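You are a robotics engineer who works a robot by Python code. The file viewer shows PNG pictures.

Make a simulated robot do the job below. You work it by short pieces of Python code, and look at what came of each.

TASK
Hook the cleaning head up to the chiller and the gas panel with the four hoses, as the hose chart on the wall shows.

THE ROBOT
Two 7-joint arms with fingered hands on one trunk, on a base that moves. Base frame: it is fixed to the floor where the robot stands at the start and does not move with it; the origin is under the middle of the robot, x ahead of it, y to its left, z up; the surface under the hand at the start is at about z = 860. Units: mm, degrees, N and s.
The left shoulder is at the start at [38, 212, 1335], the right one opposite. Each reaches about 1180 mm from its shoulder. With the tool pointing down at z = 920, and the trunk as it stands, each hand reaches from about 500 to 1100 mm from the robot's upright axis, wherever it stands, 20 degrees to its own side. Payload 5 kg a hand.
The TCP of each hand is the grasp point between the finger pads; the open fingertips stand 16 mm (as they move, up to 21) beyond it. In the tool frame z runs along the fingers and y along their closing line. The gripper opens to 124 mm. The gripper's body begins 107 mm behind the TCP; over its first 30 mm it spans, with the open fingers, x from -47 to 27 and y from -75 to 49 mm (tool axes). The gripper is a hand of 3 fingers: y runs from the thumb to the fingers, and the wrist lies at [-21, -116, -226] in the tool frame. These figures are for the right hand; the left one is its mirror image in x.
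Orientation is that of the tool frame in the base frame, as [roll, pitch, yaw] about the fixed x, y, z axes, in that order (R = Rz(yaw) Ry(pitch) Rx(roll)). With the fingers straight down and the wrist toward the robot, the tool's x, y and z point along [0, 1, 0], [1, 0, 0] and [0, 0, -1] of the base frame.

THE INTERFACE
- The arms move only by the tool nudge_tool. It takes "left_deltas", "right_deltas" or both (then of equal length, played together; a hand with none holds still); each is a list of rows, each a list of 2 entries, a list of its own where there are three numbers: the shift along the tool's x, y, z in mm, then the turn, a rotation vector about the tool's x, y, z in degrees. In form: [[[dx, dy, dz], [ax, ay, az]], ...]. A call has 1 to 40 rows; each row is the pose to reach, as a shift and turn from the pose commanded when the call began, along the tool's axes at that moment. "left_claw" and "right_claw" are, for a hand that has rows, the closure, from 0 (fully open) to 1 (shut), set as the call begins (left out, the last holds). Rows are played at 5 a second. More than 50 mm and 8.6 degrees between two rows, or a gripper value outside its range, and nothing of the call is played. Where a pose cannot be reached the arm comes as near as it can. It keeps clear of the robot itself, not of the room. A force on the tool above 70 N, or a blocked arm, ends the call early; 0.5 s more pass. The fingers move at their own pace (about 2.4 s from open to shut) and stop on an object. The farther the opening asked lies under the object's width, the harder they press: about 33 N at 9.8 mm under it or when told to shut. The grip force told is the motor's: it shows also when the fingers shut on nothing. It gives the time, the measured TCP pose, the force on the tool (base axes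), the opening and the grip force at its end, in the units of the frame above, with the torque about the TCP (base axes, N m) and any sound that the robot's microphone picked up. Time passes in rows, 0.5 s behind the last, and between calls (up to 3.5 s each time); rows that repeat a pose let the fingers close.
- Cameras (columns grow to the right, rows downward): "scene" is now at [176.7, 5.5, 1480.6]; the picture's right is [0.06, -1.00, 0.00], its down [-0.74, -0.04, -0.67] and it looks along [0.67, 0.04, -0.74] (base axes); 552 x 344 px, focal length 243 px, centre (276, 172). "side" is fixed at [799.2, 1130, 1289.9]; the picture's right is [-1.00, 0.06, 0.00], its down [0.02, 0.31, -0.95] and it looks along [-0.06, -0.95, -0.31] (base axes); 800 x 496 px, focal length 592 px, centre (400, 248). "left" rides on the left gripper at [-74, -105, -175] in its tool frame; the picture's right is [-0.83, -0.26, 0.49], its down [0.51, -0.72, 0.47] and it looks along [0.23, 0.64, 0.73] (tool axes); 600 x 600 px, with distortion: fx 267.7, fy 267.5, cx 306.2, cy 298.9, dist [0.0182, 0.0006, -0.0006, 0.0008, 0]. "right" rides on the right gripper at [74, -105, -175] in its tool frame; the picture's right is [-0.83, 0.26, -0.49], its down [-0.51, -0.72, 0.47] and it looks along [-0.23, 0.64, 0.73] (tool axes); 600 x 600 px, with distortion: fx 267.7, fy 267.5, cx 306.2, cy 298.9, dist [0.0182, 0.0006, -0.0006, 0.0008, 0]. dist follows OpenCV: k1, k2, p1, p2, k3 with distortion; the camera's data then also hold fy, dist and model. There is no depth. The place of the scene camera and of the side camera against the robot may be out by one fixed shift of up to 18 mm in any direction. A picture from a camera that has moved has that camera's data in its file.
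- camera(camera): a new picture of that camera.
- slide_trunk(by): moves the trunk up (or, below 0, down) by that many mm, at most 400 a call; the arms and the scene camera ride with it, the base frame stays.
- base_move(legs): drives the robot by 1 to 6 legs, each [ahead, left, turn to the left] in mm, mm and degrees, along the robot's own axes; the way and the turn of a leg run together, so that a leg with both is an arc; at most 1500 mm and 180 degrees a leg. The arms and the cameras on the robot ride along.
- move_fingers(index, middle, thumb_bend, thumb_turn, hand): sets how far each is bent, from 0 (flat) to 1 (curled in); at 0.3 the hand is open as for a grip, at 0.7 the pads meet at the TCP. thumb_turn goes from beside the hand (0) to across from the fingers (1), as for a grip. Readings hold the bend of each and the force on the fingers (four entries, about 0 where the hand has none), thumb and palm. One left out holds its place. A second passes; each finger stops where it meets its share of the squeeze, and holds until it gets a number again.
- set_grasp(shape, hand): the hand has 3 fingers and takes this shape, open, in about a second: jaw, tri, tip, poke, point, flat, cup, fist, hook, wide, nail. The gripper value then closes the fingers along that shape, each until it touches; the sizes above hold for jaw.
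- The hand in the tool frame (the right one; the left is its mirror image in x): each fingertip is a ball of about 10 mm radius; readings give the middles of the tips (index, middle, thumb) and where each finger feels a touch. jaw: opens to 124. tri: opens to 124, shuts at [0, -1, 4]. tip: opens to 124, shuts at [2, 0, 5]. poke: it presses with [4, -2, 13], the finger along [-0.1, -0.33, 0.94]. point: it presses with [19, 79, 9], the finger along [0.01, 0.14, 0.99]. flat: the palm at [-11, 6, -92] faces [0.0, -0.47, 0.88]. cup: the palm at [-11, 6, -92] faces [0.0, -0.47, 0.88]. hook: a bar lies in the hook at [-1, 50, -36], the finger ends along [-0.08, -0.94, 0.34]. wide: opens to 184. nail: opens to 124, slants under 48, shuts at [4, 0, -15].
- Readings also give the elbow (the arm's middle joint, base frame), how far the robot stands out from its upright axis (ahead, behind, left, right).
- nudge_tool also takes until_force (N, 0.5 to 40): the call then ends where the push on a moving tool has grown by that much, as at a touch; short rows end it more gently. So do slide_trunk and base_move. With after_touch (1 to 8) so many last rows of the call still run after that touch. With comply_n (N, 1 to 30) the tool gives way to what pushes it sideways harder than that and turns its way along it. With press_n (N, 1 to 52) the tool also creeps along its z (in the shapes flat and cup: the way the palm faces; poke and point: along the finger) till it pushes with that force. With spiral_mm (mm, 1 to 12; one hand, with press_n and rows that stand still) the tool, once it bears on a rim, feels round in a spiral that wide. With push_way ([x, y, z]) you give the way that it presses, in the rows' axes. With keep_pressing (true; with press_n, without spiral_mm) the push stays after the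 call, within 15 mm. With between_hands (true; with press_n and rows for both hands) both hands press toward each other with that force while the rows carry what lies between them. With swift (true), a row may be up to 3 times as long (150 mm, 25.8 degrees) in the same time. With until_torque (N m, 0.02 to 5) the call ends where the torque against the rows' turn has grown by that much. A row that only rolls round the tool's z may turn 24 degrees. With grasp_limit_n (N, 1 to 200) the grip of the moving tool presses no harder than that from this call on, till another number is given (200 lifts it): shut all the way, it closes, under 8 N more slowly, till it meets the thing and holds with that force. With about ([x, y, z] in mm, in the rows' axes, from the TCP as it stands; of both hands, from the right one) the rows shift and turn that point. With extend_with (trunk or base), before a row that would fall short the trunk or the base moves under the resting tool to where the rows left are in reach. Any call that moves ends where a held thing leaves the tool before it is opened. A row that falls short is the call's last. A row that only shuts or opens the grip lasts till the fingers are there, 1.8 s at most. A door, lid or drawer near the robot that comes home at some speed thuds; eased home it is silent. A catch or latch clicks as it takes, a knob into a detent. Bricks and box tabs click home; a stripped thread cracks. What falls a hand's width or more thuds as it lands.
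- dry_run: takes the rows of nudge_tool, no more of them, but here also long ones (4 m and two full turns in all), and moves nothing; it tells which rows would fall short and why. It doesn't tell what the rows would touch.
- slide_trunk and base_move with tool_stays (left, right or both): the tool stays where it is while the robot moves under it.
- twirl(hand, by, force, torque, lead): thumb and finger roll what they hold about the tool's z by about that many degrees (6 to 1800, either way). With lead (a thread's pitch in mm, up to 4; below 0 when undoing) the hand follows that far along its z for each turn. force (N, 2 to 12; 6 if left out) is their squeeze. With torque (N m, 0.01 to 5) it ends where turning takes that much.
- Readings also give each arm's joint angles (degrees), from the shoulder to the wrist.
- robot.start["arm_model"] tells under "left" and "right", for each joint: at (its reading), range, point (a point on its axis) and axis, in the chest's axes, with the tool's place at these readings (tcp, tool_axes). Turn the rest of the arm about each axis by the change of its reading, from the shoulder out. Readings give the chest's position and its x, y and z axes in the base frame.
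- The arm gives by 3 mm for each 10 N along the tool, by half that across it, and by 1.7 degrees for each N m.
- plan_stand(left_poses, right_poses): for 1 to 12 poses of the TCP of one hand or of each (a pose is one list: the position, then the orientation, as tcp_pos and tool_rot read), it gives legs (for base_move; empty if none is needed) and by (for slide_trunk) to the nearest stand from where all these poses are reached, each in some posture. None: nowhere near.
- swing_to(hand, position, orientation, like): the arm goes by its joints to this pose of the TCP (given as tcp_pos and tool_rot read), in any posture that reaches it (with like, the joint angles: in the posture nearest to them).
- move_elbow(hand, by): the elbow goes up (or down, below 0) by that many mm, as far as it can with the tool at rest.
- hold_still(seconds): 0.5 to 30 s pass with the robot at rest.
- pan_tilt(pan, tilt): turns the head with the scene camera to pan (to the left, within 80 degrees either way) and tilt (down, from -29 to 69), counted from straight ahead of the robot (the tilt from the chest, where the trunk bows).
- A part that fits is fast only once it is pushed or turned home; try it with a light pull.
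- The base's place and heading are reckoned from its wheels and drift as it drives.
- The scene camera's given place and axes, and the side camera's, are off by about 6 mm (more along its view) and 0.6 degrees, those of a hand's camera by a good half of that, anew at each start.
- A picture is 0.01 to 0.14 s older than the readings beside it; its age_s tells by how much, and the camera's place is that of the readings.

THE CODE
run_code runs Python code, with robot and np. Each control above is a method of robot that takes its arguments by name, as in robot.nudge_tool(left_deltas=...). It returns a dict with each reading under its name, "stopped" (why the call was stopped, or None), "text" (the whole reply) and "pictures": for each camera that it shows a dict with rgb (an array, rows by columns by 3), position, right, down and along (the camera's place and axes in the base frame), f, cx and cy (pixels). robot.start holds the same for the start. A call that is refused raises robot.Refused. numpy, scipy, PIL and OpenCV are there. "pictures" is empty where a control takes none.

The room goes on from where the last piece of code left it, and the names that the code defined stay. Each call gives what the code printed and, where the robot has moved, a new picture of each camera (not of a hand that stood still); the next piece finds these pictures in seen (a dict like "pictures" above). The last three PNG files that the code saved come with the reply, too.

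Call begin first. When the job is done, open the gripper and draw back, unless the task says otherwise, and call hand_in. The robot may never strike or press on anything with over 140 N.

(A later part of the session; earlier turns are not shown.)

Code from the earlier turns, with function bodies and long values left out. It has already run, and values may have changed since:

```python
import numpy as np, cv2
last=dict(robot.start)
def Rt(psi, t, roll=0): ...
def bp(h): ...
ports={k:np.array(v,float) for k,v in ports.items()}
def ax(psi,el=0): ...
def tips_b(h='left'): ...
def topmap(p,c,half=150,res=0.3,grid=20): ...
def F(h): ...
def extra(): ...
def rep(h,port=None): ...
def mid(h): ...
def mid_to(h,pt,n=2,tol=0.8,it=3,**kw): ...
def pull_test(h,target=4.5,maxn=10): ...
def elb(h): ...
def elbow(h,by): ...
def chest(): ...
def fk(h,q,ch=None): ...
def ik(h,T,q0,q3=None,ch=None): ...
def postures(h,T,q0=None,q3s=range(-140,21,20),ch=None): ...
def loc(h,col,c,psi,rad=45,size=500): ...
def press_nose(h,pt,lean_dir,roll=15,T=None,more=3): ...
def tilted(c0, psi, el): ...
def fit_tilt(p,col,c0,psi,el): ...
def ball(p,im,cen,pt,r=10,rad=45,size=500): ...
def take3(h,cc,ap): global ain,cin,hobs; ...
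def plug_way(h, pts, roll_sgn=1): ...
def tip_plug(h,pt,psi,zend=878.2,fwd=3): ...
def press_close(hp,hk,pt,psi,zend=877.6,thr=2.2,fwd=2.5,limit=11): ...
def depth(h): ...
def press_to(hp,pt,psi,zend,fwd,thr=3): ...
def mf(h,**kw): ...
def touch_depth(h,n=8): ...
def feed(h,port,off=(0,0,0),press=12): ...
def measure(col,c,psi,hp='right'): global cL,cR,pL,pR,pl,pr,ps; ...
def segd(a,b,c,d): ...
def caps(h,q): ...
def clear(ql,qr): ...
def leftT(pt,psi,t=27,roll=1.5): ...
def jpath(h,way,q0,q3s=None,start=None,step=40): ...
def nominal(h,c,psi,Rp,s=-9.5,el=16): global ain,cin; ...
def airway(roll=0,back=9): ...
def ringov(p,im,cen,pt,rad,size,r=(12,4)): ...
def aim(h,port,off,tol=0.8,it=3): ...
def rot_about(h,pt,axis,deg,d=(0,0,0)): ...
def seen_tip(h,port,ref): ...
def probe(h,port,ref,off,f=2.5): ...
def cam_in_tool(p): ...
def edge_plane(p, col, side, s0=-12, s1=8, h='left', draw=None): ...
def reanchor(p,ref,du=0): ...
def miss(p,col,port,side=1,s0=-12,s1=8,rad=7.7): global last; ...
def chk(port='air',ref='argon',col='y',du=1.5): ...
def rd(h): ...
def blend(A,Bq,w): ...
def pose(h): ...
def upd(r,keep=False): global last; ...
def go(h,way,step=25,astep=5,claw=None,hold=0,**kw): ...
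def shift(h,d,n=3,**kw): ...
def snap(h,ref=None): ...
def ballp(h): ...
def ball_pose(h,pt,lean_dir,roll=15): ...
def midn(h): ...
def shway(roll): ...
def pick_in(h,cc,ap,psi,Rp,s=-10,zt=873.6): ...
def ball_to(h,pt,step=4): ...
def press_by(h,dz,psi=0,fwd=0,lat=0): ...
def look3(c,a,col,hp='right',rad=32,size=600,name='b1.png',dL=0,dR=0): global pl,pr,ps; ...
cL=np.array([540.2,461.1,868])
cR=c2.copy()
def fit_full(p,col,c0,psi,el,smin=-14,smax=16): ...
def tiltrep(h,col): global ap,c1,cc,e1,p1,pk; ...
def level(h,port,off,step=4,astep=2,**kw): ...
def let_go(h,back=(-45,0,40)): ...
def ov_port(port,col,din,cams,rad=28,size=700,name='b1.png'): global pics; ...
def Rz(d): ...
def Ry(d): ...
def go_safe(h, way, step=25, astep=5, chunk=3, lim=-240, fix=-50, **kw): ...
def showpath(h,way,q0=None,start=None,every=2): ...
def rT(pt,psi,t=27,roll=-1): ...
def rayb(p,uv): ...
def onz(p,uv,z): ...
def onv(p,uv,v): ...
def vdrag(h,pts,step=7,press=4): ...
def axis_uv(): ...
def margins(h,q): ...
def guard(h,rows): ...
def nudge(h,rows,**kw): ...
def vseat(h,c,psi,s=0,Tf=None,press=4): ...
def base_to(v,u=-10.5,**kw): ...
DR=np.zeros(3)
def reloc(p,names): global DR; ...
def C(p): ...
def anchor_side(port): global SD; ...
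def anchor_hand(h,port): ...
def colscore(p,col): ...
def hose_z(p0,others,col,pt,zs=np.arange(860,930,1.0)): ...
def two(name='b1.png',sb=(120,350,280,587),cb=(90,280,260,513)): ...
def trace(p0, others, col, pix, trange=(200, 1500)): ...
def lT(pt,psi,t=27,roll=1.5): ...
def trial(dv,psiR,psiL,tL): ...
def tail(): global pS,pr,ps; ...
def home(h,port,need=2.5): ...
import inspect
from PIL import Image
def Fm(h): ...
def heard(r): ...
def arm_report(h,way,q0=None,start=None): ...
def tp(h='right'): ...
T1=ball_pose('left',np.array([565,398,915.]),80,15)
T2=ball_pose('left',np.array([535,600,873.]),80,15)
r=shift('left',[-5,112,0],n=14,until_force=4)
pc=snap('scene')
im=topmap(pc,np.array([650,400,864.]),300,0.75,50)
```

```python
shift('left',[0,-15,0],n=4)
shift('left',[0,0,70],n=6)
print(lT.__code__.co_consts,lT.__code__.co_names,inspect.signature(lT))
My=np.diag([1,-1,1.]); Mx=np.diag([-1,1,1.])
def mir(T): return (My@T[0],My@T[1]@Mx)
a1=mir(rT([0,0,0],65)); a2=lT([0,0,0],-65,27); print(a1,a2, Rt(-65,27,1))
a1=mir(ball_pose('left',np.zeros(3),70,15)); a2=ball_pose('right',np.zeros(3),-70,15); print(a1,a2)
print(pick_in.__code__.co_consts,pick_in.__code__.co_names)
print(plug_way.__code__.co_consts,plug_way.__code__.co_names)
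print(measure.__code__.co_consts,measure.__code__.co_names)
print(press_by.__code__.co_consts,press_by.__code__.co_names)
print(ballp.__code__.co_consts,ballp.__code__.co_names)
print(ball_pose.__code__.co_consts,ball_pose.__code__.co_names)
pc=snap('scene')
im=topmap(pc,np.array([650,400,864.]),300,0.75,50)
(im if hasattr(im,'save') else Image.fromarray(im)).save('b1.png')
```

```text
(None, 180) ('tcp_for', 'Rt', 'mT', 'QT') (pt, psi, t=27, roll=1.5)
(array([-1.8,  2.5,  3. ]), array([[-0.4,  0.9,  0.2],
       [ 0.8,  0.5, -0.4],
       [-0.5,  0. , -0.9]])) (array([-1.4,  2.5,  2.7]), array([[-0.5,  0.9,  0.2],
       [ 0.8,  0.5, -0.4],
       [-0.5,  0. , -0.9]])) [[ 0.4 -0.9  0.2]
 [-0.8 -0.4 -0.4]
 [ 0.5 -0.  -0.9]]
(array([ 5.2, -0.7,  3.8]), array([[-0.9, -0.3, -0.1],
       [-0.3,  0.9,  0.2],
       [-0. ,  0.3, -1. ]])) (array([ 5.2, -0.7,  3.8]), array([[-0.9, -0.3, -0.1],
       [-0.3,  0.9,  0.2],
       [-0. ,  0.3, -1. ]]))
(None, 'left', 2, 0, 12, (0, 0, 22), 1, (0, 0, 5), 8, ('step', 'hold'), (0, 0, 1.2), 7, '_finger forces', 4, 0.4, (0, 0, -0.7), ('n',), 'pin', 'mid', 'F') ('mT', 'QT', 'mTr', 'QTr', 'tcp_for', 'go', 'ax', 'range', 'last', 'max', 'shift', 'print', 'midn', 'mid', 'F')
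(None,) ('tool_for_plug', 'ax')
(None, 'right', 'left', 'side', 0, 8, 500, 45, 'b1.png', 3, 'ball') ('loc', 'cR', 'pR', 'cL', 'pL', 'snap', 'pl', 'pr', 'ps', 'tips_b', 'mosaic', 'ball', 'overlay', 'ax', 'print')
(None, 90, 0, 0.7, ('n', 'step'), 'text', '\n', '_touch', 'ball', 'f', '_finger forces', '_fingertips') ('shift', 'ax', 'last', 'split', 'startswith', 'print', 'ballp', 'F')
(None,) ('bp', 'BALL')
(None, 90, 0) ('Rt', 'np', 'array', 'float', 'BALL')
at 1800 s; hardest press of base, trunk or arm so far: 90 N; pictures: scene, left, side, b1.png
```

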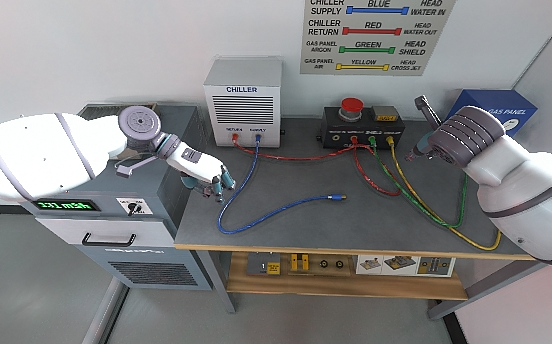

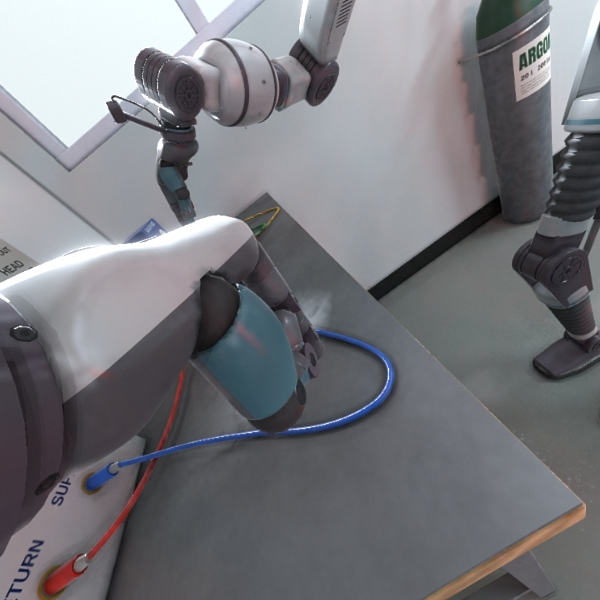

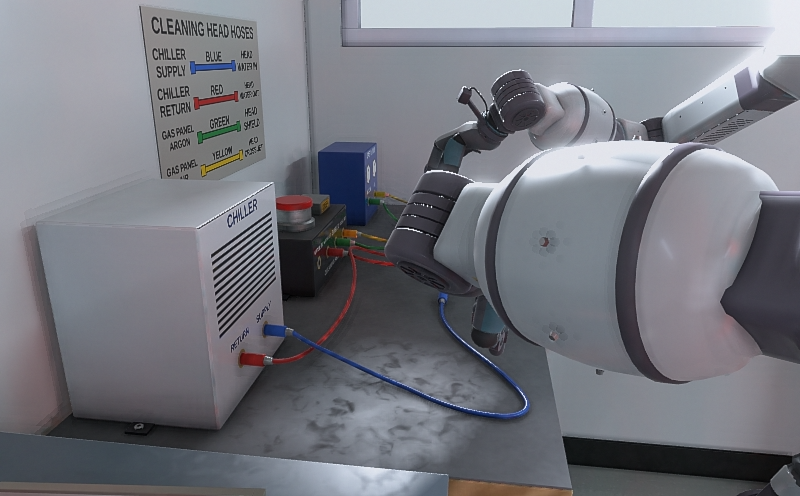

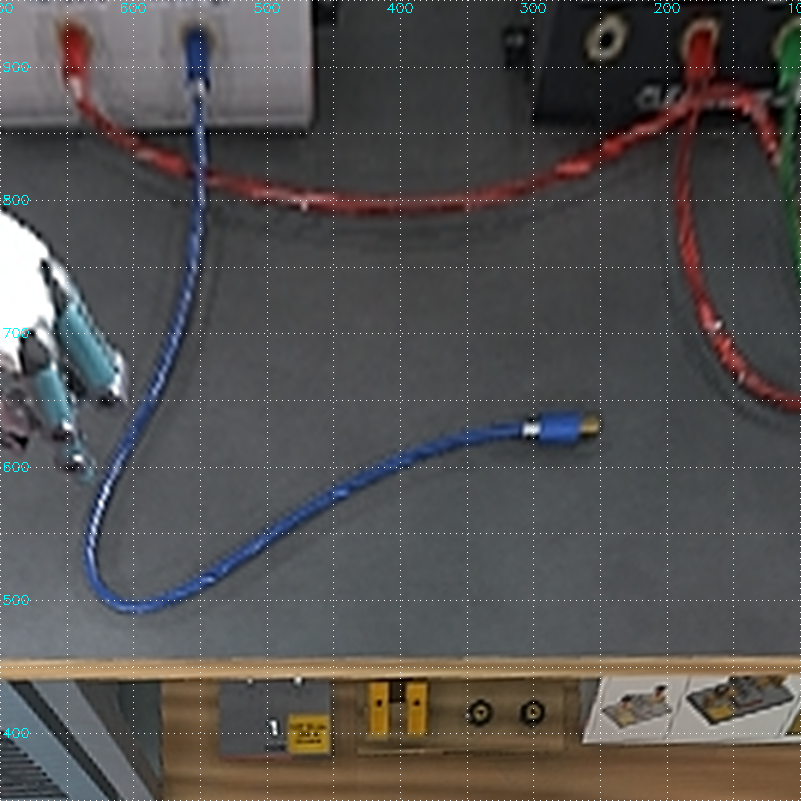

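```python
c=np.array([638,280,868.]); psi=-87
Tl=bp('left'); Tr=bp('right')
print(last['left_joint angles'],last['right_joint angles'])
for T in (Tl,Tr,lT([600,600,1000],-70),ball_pose('right',np.array([630,200,1000.]),-85,15)):
    print(T[0], np.degrees(np.arctan2(T[1][1,1],T[1][0,1])))
wl=[(np.array([580,640,1010.]),Tl[1]),(np.array([600,640,1010.]),Rz(50)@Tl[1]),lT([620,640,1000],-40),lT([620,600,1000],-75)]
showpath('left',wl,every=3)
Tpr=ball_pose('right',np.array([630,230,1000.]),-85,15)
wr=[rT([660,130,1010],60),(np.array([640,180,1010.]),Rz(-60)@Tpr[1]),Tpr]
showpath('right',wr,every=3)
```

```text
[76.6, 61.9, -76.0, 105.4, 123.3, -58.1, -74.5] [45.8, 52.3, -32.1, 120.4, 18.5, -94.5, 109.0]
[550.5 620.2 950.5] -100.00000000000001
[ 677.2   88.6 1013.3] -64.4962113549171
[ 598.8  602.6 1002.7] 25.54869474246322
[ 634.8  197.9 1003.8] 95.0
[79, 62, -75, 104, 125, -61, -74] 0.0 tcp [565. 630. 980.] elb [ 269. 1063. 1225.] wr [ 616.  793. 1169.]
[81, 66, -75, 108, 121, -52, -61] 0.0 tcp [ 586.  640. 1010.] elb [ 246. 1080. 1245.] wr [ 594.  811. 1198.]
[82, 71, -79, 116, 102, -35, -31] 0.0 tcp [ 594.  640. 1010.] elb [ 216. 1098. 1262.] wr [ 540.  802. 1198.]
[77, 72, -76, 124, 63, -31, 17] 0.0 tcp [ 601.  640. 1009.] elb [ 199. 1103. 1256.] wr [ 495.  779. 1194.]
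[67, 71, -67, 128, 36, -40, 58] 0.0 tcp [ 605.  640. 1008.] elb [ 190. 1101. 1230.] wr [ 461.  754. 1185.]
[62, 68, -63, 132, 22, -58, 84] 0.0 tcp [ 609.  641. 1006.] elb [ 200. 1088. 1198.] wr [ 439.  716. 1181.]
[59, 61, -60, 133, 18, -77, 103] 0.0 tcp [ 613.  641. 1005.] elb [ 226. 1063. 1160.] wr [ 433.  672. 1182.]
[59, 54, -57, 132, 18, -96, 119] 0.0 tcp [ 616.  642. 1003.] elb [ 259. 1024. 1120.] wr [ 444.  628. 1190.]
[59, 55, -56, 132, 22, -89, 114] 0.0 tcp [ 618.  626. 1003.] elb [ 254. 1031. 1127.] wr [ 450.  640. 1193.]
[60, 59, -57, 129, 31, -70, 97] 0.0 tcp [ 619.  603. 1003.] elb [ 239. 1053. 1153.] wr [ 467.  676. 1193.]
[60, 59, -57, 129, 31, -70, 97] 0.0 tcp [ 619.  603. 1003.] elb [ 239. 1053. 1153.] wr [ 467.  676. 1193.]
[45, 55, -32, 121, 22, -88, 105] 0.0 tcp [ 672.   98. 1013.] elb [ 177. -145. 1093.] wr [ 506.  131. 1203.]
[42, 61, -31, 122, 34, -70, 89] 0.0 tcp [ 658.  128. 1013.] elb [ 148. -175. 1127.] wr [ 492.   94. 1203.]
[44, 65, -35, 122, 38, -56, 68] 0.0 tcp [ 652.  145. 1012.] elb [ 139. -190. 1154.] wr [ 488.   80. 1195.]
[48, 68, -40, 120, 49, -46, 41] 0.0 tcp [ 646.  163. 1011.] elb [ 142. -198. 1176.] wr [ 496.   69. 1194.]
[54, 68, -46, 118, 65, -41, 9] 0.0 tcp [ 640.  180. 1010.] elb [ 156. -198. 1188.] wr [ 513.   65. 1198.]
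[56, 63, -44, 109, 94, -48, -31] 0.0 tcp [ 638.  198. 1008.] elb [ 183. -181. 1168.] wr [ 565.   43. 1196.]
[60, 56, -44, 99, 108, -66, -56] 0.0 tcp [ 636.  216. 1005.] elb [ 232. -147. 1142.] wr [ 628.   45. 1193.]
[64, 50, -45, 92, 112, -78, -68] 0.0 tcp [ 635.  228. 1004.] elb [ 270. -119. 1133.] wr [ 671.   60. 1192.]
at 1800 s; hardest press of base, trunk or arm so far: 90 N; pictures: none, as the robot has not moved
```

```python
go('left',wl,step=25,astep=6)
go_safe('right',wr,step=25,astep=6)
upd(robot.set_grasp(shape='tip',hand='left'))
upd(robot.set_grasp(shape='poke',hand='right'))
upd(robot.hold_still(seconds=1.5))
print(last['left_shape'],last['left_fingertips'],last['left_bend'],last['right_shape'],last['right_fingertips'],last['right_bend'])
print(last['left_joint angles'],elb('left'),last['right_joint angles'],elb('right'))
```

```text
right uvz [ 635.   227.9 1003.5] F [ 0.4 -0.1  0.2] w 19.6 gf 0.0 elb [ 271. -127. 1143.] j [65, 52, -48, 93, 114, -76, -68] t 1817.4
tip [[-0.4, 66.1, 4.7], [13.3, -5.2, -57.1], [-0.2, -71.7, 1.9]] [0.32, 0.93, 0.33, 0.97] poke [[5.2, 0.9, 3.7], [-13.5, -3.9, -57.2], [8.6, -3.5, -50.5]] [0.71, 0.93, 1.0, 1.0]
[64.6, 60.5, -62.2, 129.4, 31.2, -68.9, 99.9] [ 244.3 1056.5 1170.2] [65.3, 51.5, -48.0, 92.6, 113.7, -76.5, -68.3] [ 270.5 -127.1 1143.3]
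at 1822 s; hardest press of base, trunk or arm so far: 90 N; pictures: scene, right, left, side
```

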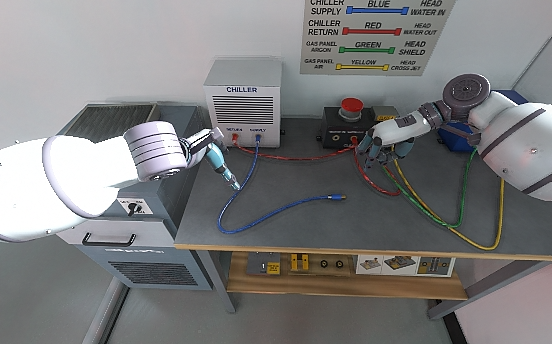

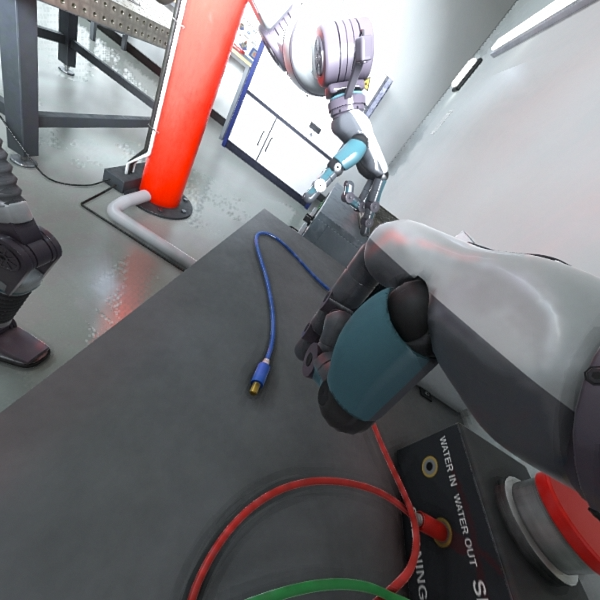

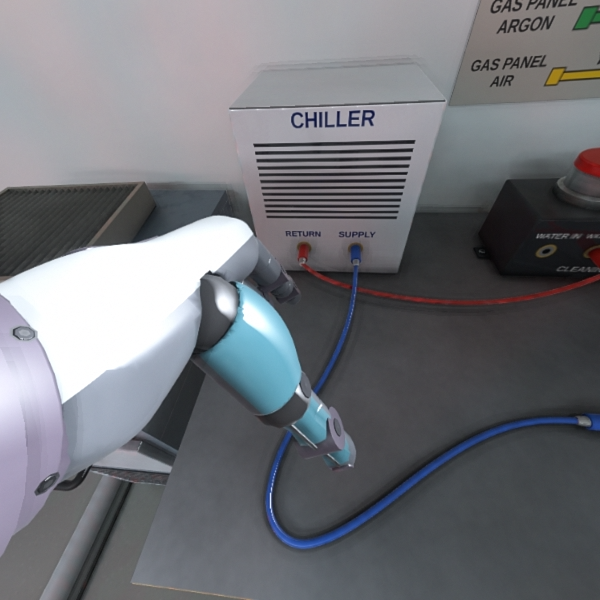

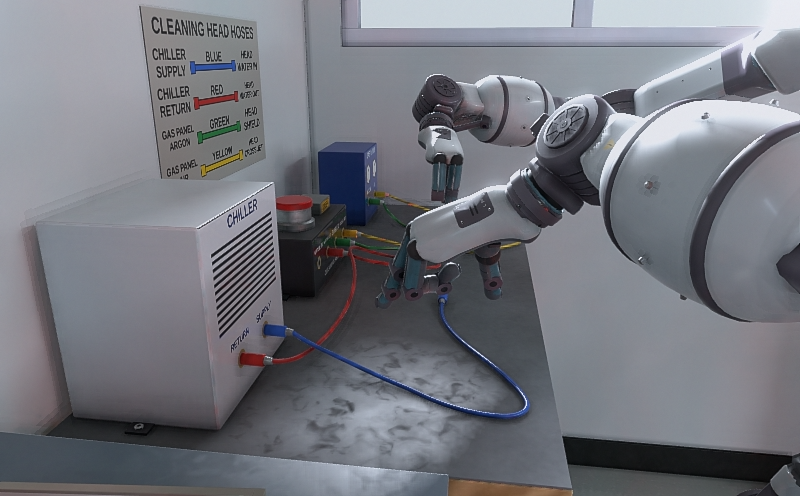

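```python
vb=290; dv=np.array([0,axis_uv()[1]-vb,0]); print(dv)
# mirrored insertion pose from the SUPPLY one
R_ins=My@(way_ins_R:=np.array([[0.7,-0.1,0.7],[-0.3,-0.9,0.2],[0.6,-0.3,-0.7]]))@Mx
U_,S_,V_=np.linalg.svd(R_ins); R_ins=U_@V_
wl=[lT(c+dv+[0,60,80],psi),lT(c+dv+[0,10,6],psi),lT(np.array([700,270,925.])+dv,-50,35),(np.array([820,266,918.])+dv,R_ins),(np.array([845,266,918.])+dv,R_ins)]
showpath('left',wl,every=3)
Tp=ball_pose('right',c+dv+25*ax(psi)+[0,0,10],psi,15)
showpath('right',[(Tp[0]+[0,0,100],Tp[1]),Tp],every=3)
```

```text
[  0.  163.1   0. ]
[65, 57, -64, 127, 30, -67, 97] 0.0 tcp [625. 570. 986.] elb [ 264. 1040. 1154.] wr [ 478.  653. 1177.]
[64, 47, -68, 120, 26, -62, 92] 0.0 tcp [638. 489. 926.] elb [ 302.  986. 1108.] wr [ 504.  592. 1116.]
[60, 40, -68, 116, 16, -67, 101] 0.0 tcp [650. 452. 887.] elb [ 310.  941. 1063.] wr [ 502.  542. 1073.]
[58, 32, -64, 114, 6, -84, 117] 0.0 tcp [686. 440. 917.] elb [ 329.  880. 1029.] wr [ 506.  479. 1093.]
[57, 22, -60, 105, 0, -96, 132] 0.0 tcp [733. 434. 925.] elb [ 345.  808. 1003.] wr [ 546.  425. 1097.]
[58, 13, -54, 93, -4, -102, 146] 0.0 tcp [785. 431. 921.] elb [360. 731. 994.] wr [ 610.  380. 1098.]
[61, 5, -49, 78, -5, -101, 156] 0.0 tcp [845. 429. 918.] elb [ 386.  668. 1013.] wr [ 686.  355. 1102.]
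[61, 5, -49, 78, -5, -101, 156] 0.0 tcp [845. 429. 918.] elb [ 386.  668. 1013.] wr [ 686.  355. 1102.]
[66, 49, -49, 94, 111, -74, -65] 0.0 tcp [637. 266. 999.] elb [ 284. -110. 1135.] wr [ 672.   98. 1187.]
[68, 41, -54, 96, 104, -68, -56] 0.0 tcp [642. 378. 986.] elb [ 326.  -58. 1112.] wr [ 674.  210. 1174.]
[64, 37, -56, 92, 100, -64, -59] 0.0 tcp [644. 416. 915.] elb [ 328.  -28. 1080.] wr [ 674.  247. 1103.]
[63, 36, -57, 89, 100, -63, -62] 0.0 tcp [644. 416. 882.] elb [ 323.  -23. 1068.] wr [ 674.  247. 1070.]
at 1822 s; hardest press of base, trunk or arm so far: 90 N; pictures: none, as the robot has not moved
```

```python
Tr=bp('right')
go_safe('right',[(np.array([635,380,1003.]),Tr[1])])
print(clear(np.array(last['left_joint angles']),np.array(last['right_joint angles'])), elb('right'))
assert elb('right')[1]>-90
base_to(300)
print(margins('right',np.array(last['right_joint angles'])))
SD=np.zeros(3); p=snap('left'); reloc(p,('win',))
print(DR,ports['win'])
```

```text
right uvz [ 635.   379.3 1002.8] F [-0.7 -0.   0.9] w 0.0 gf 0.0 elb [ 328.  -60. 1116.] j [69, 41, -54, 97, 105, -69, -56] t 1827.6
143.79884424972497 [ 328.1  -60.3 1116.3]
leg [   3. -153.    0.] None [-15.3 303.9] [44.0, 301.1, -12.6] ['hardest press of base, trunk or arm so far: 90 N']
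left uvz [ 621.3  449.5 1004.6] F [-0.2 -1.2 -0.5] w 112.8 gf 0.0 elb [ 251.  910. 1168.] j [65, 60, -62, 130, 31, -69, 100] t 1830.3
right uvz [ 633.9  227.  1001.8] F [-0.9  0.7  0. ] w 0.0 gf 0.0 elb [ 327. -210. 1116.] j [69, 41, -53, 97, 105, -69, -56] t 1830.3
{'hip': 416, 'wall': 93, 'bench': 172}
win [-0.5 -5.   0. ] 0.89
[-0.5 -5.   0. ] [866.3 268.4 913.9]
at 1830 s; hardest press of base, trunk or arm so far: 90 N; pictures: scene, left, side
```

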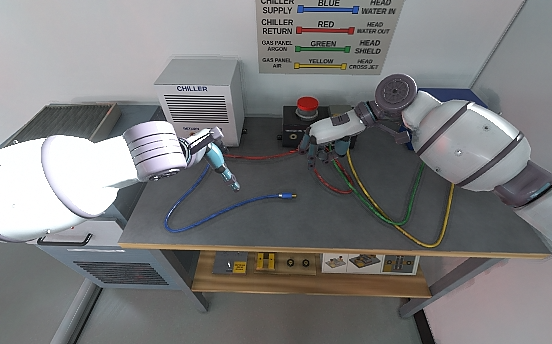

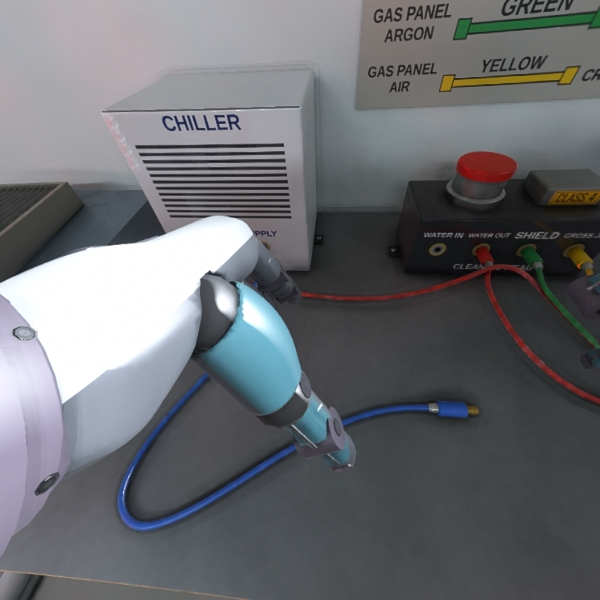

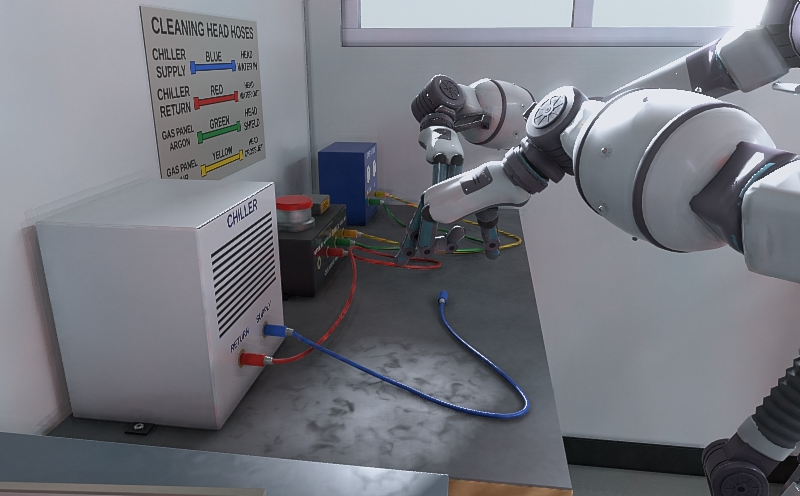

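```python
h='left'; col='b'
c,psi,im=loc('left','b',np.array([636,282,868.]),-87)
a=ax(psi); nr=np.cross(a,[0,0,1])
P=c-30*a+10*nr
shift('left',[0,0,0],n=6,claw=0.84)
go('left',[lT([P[0],P[1]+50,960],psi),lT([P[0],P[1],920],psi)],claw=0.84)
c,psi,im=loc('left','b',c,psi)
(im if hasattr(im,'save') else Image.fromarray(im)).save('b2.png')
Tp=ball_pose('right',c+36*ax(psi)+[0,0,37],min(psi,-70),15)
go_safe('right',[(Tp[0]+[0,-15,50],Tp[1]),Tp],step=15)
print(clear(np.array(last['left_joint angles']),np.array(last['right_joint angles'])),margins('right',np.array(last['right_joint angles'])))
measure('b',c,psi,'right')
print(cR,cL,psi,last['left_fingertips'],last['right_fingertips'])
```

```text
left sees [633.2 290.6 868. ] -88.9 0.125
left sees [632.7 289.2 868. ] -89.8 0.112
right uvz [637.5 251.2 909.1] F [-0.6  0.1 -0.8] w 0.0 gf 0.0 elb [ 315. -193. 1078.] j [63, 39, -56, 94, 100, -62, -58] t 1842.2
-4.652994123810885 {'hip': 394, 'wall': 111, 'bench': 118}
right sees [632.3 291.8 868. ] -89.2 0.179
left sees [632.3 289.  868. ] -89.5 0.111
ball [632.8 253.2 906.3]
[632.3 291.8 868. ] [632.3 289.  868. ] -89.7843859560333 [[-2.1, 20.1, 5.3], [12.9, -4.3, -55.8], [0.0, -21.4, 2.5]] [[5.2, 0.9, 3.7], [-13.5, -3.9, -57.2], [8.6, -3.5, -50.5]]
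at 1842 s; hardest press of base, trunk or arm so far: 90 N; pictures: scene, right, left, side, b2.png, b1.png
```

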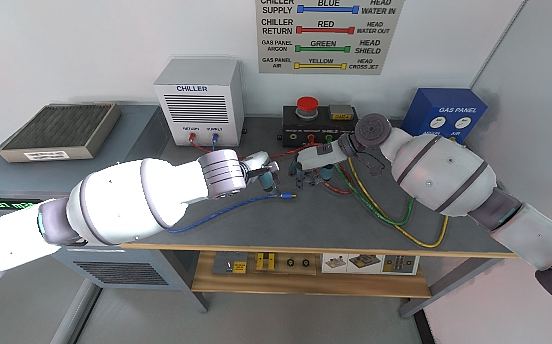

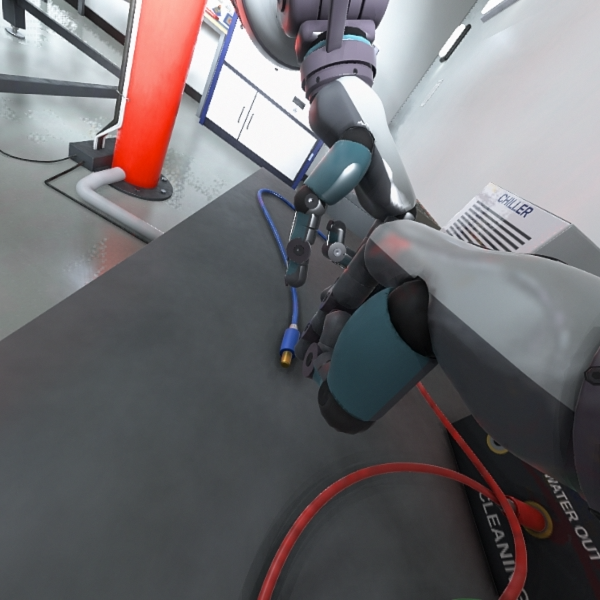

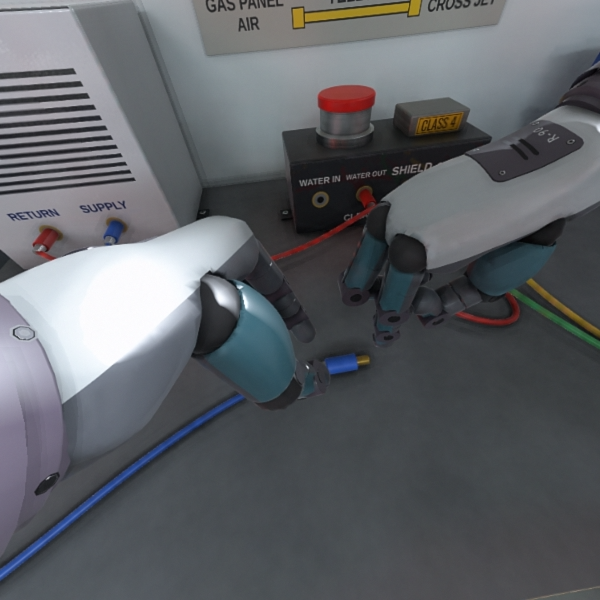

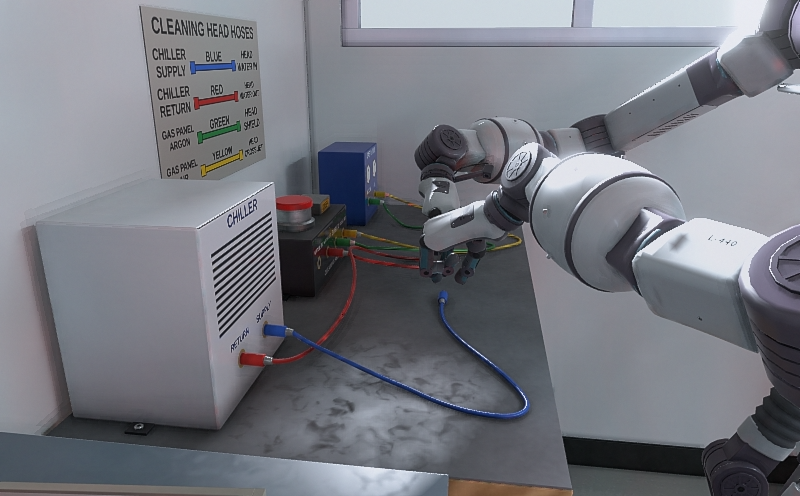

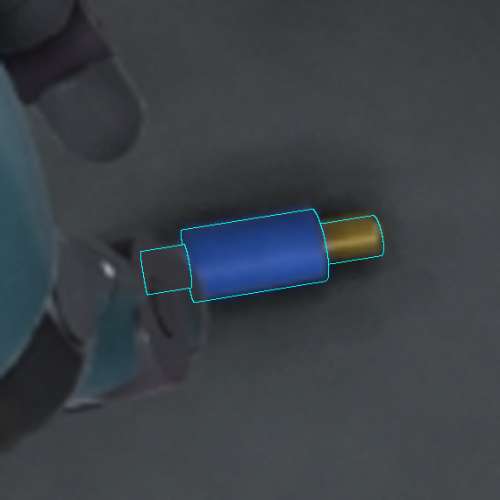

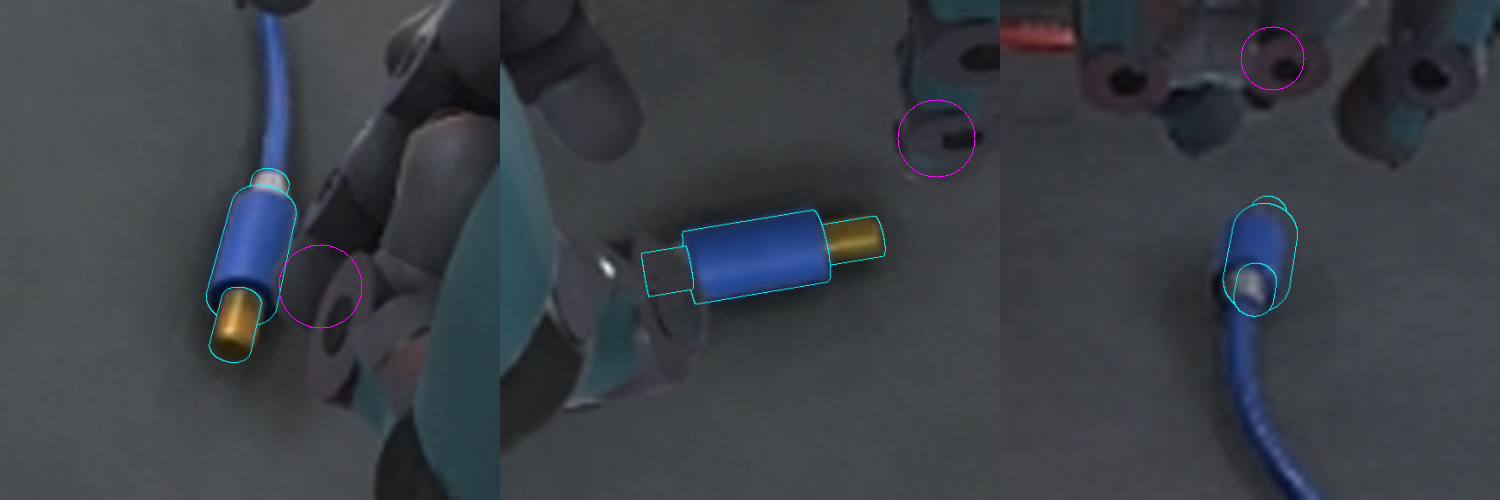

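```python
psi=-89.5; a=ax(psi)
cc,ap=tilted(cL-2*a,psi,14)
pick_in('left',cc,ap,psi,lT([0,0,0],psi)[1],s=-10.5)
ball_to('right',[*(cR+26.3*a)[:2],885])
look3(cL,a,col,'right',dR=cR-cL)
print(F('right'),F('left'),ballp('right'),tips_b('left'),margins('right',np.array(last['right_joint angles'])))
```

```text
pin [632.2 298.8 873.6] mid [632.5 298.3 873.9] [632.7 298.4 874.4] F [0.3 1.8 2.8] [0.1, 0.1, 0.1, 0.1, 2.4, 0.0] 0
ball [632.3 265.7 884.8] [631.7 265.  885.2] 0.0
[-0.4 -0.8  0.5] [-0.   1.2  2.9] [632.3 265.1 885.4] [[652.3 301.7 874.6]
 [618.5 337.1 921.1]
 [612.6 296.5 873.5]] {'hip': 385, 'wall': 121, 'bench': 104}
at 1847 s; hardest press of base, trunk or arm so far: 90 N; pictures: scene, right, left, side, b1.png
```

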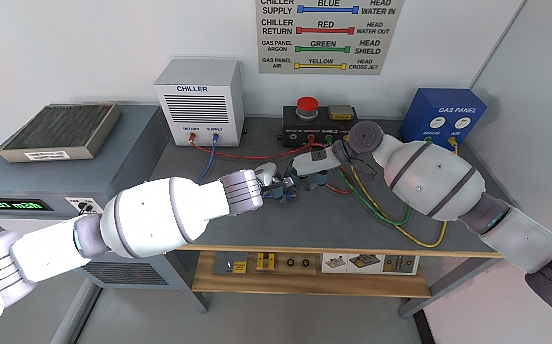

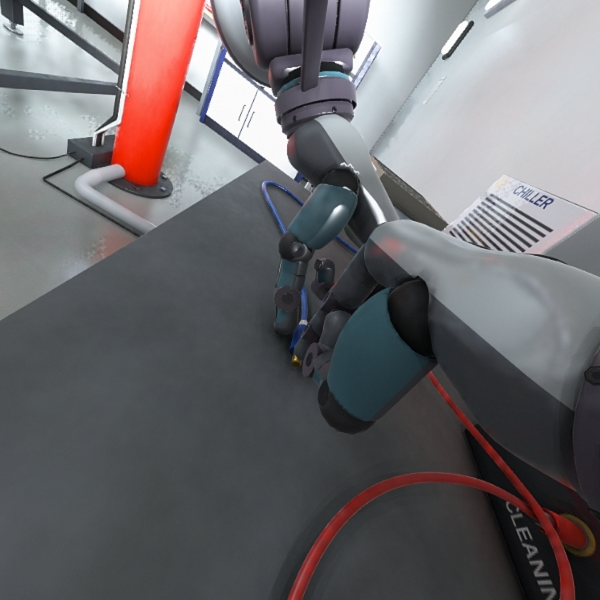

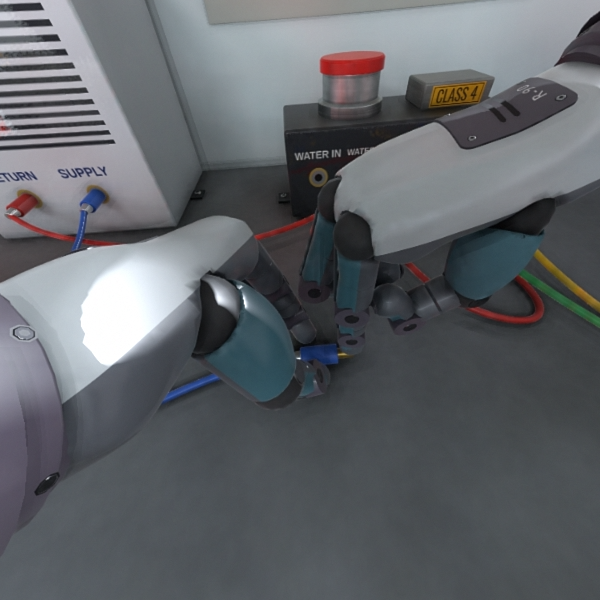

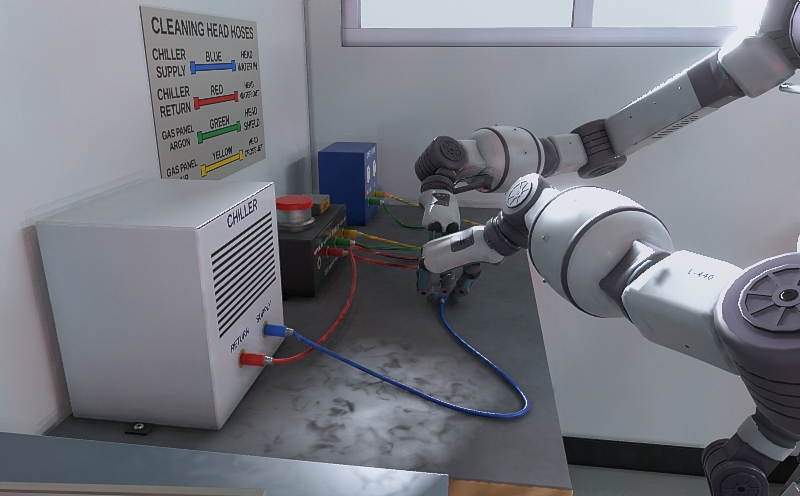

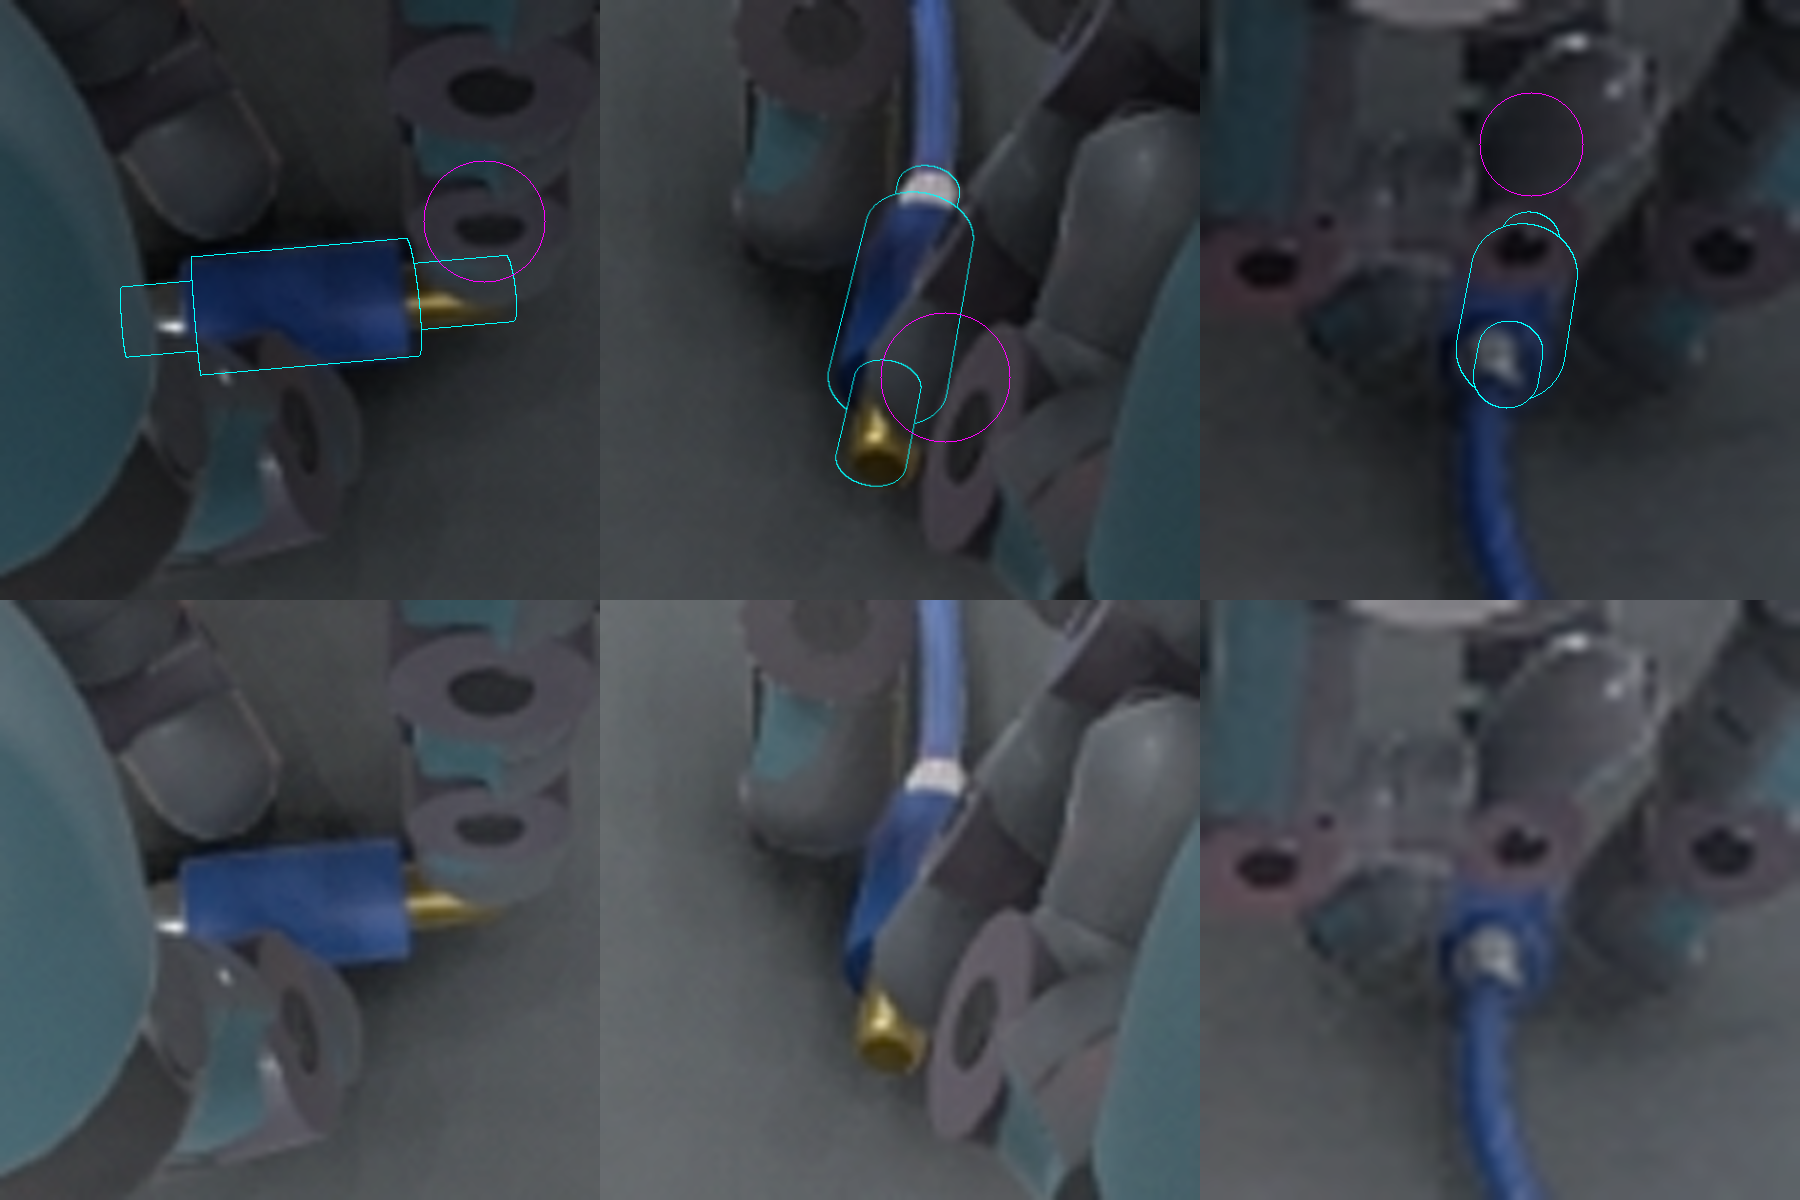

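```python
press_by('right',1.5,psi,lat=0.6)
for i in range(7):
    press_by('right',1.2,psi)
    ff=last['right_finger forces'][0]
    if ff>1.8 or F('right')[2]>2.2 or ballp('right')[2]<876.3: break
cc,ap=tilted(cL-3*a,psi,14)
look3(cc,ap,col,'right',dR=cR-cL)
```

```text
ball [632.8 265.  884. ] f 0.1 [ 0.  -0.7 -0.1] [5.2, 0.9, 3.7] []
ball [632.7 264.8 882.8] f 0.0 [-0.5 -0.6 -0.3] [5.2, 0.9, 3.7] []
ball [632.6 264.9 881.5] f 0.7 [-0.2  0.1  1.3] [5.2, 0.9, 3.7] ['right_touch: [[4.0, 3.8, 15.2], -, -]']
ball [632.4 264.7 880.3] f 0.7 [-0.2  1.   0.7] [5.2, 0.9, 3.7] ['right_touch: [[4.3, 4.6, 15.2], -, -]']
ball [632.4 264.7 879.3] f 2.7 [ 0.5 -0.9  1.5] [5.2, 0.9, 3.7] ['right_touch: [[4.5, 5.5, 14.2], -, -]']
at 1851 s; hardest press of base, trunk or arm so far: 90 N; pictures: scene, right, side, b1.png
```

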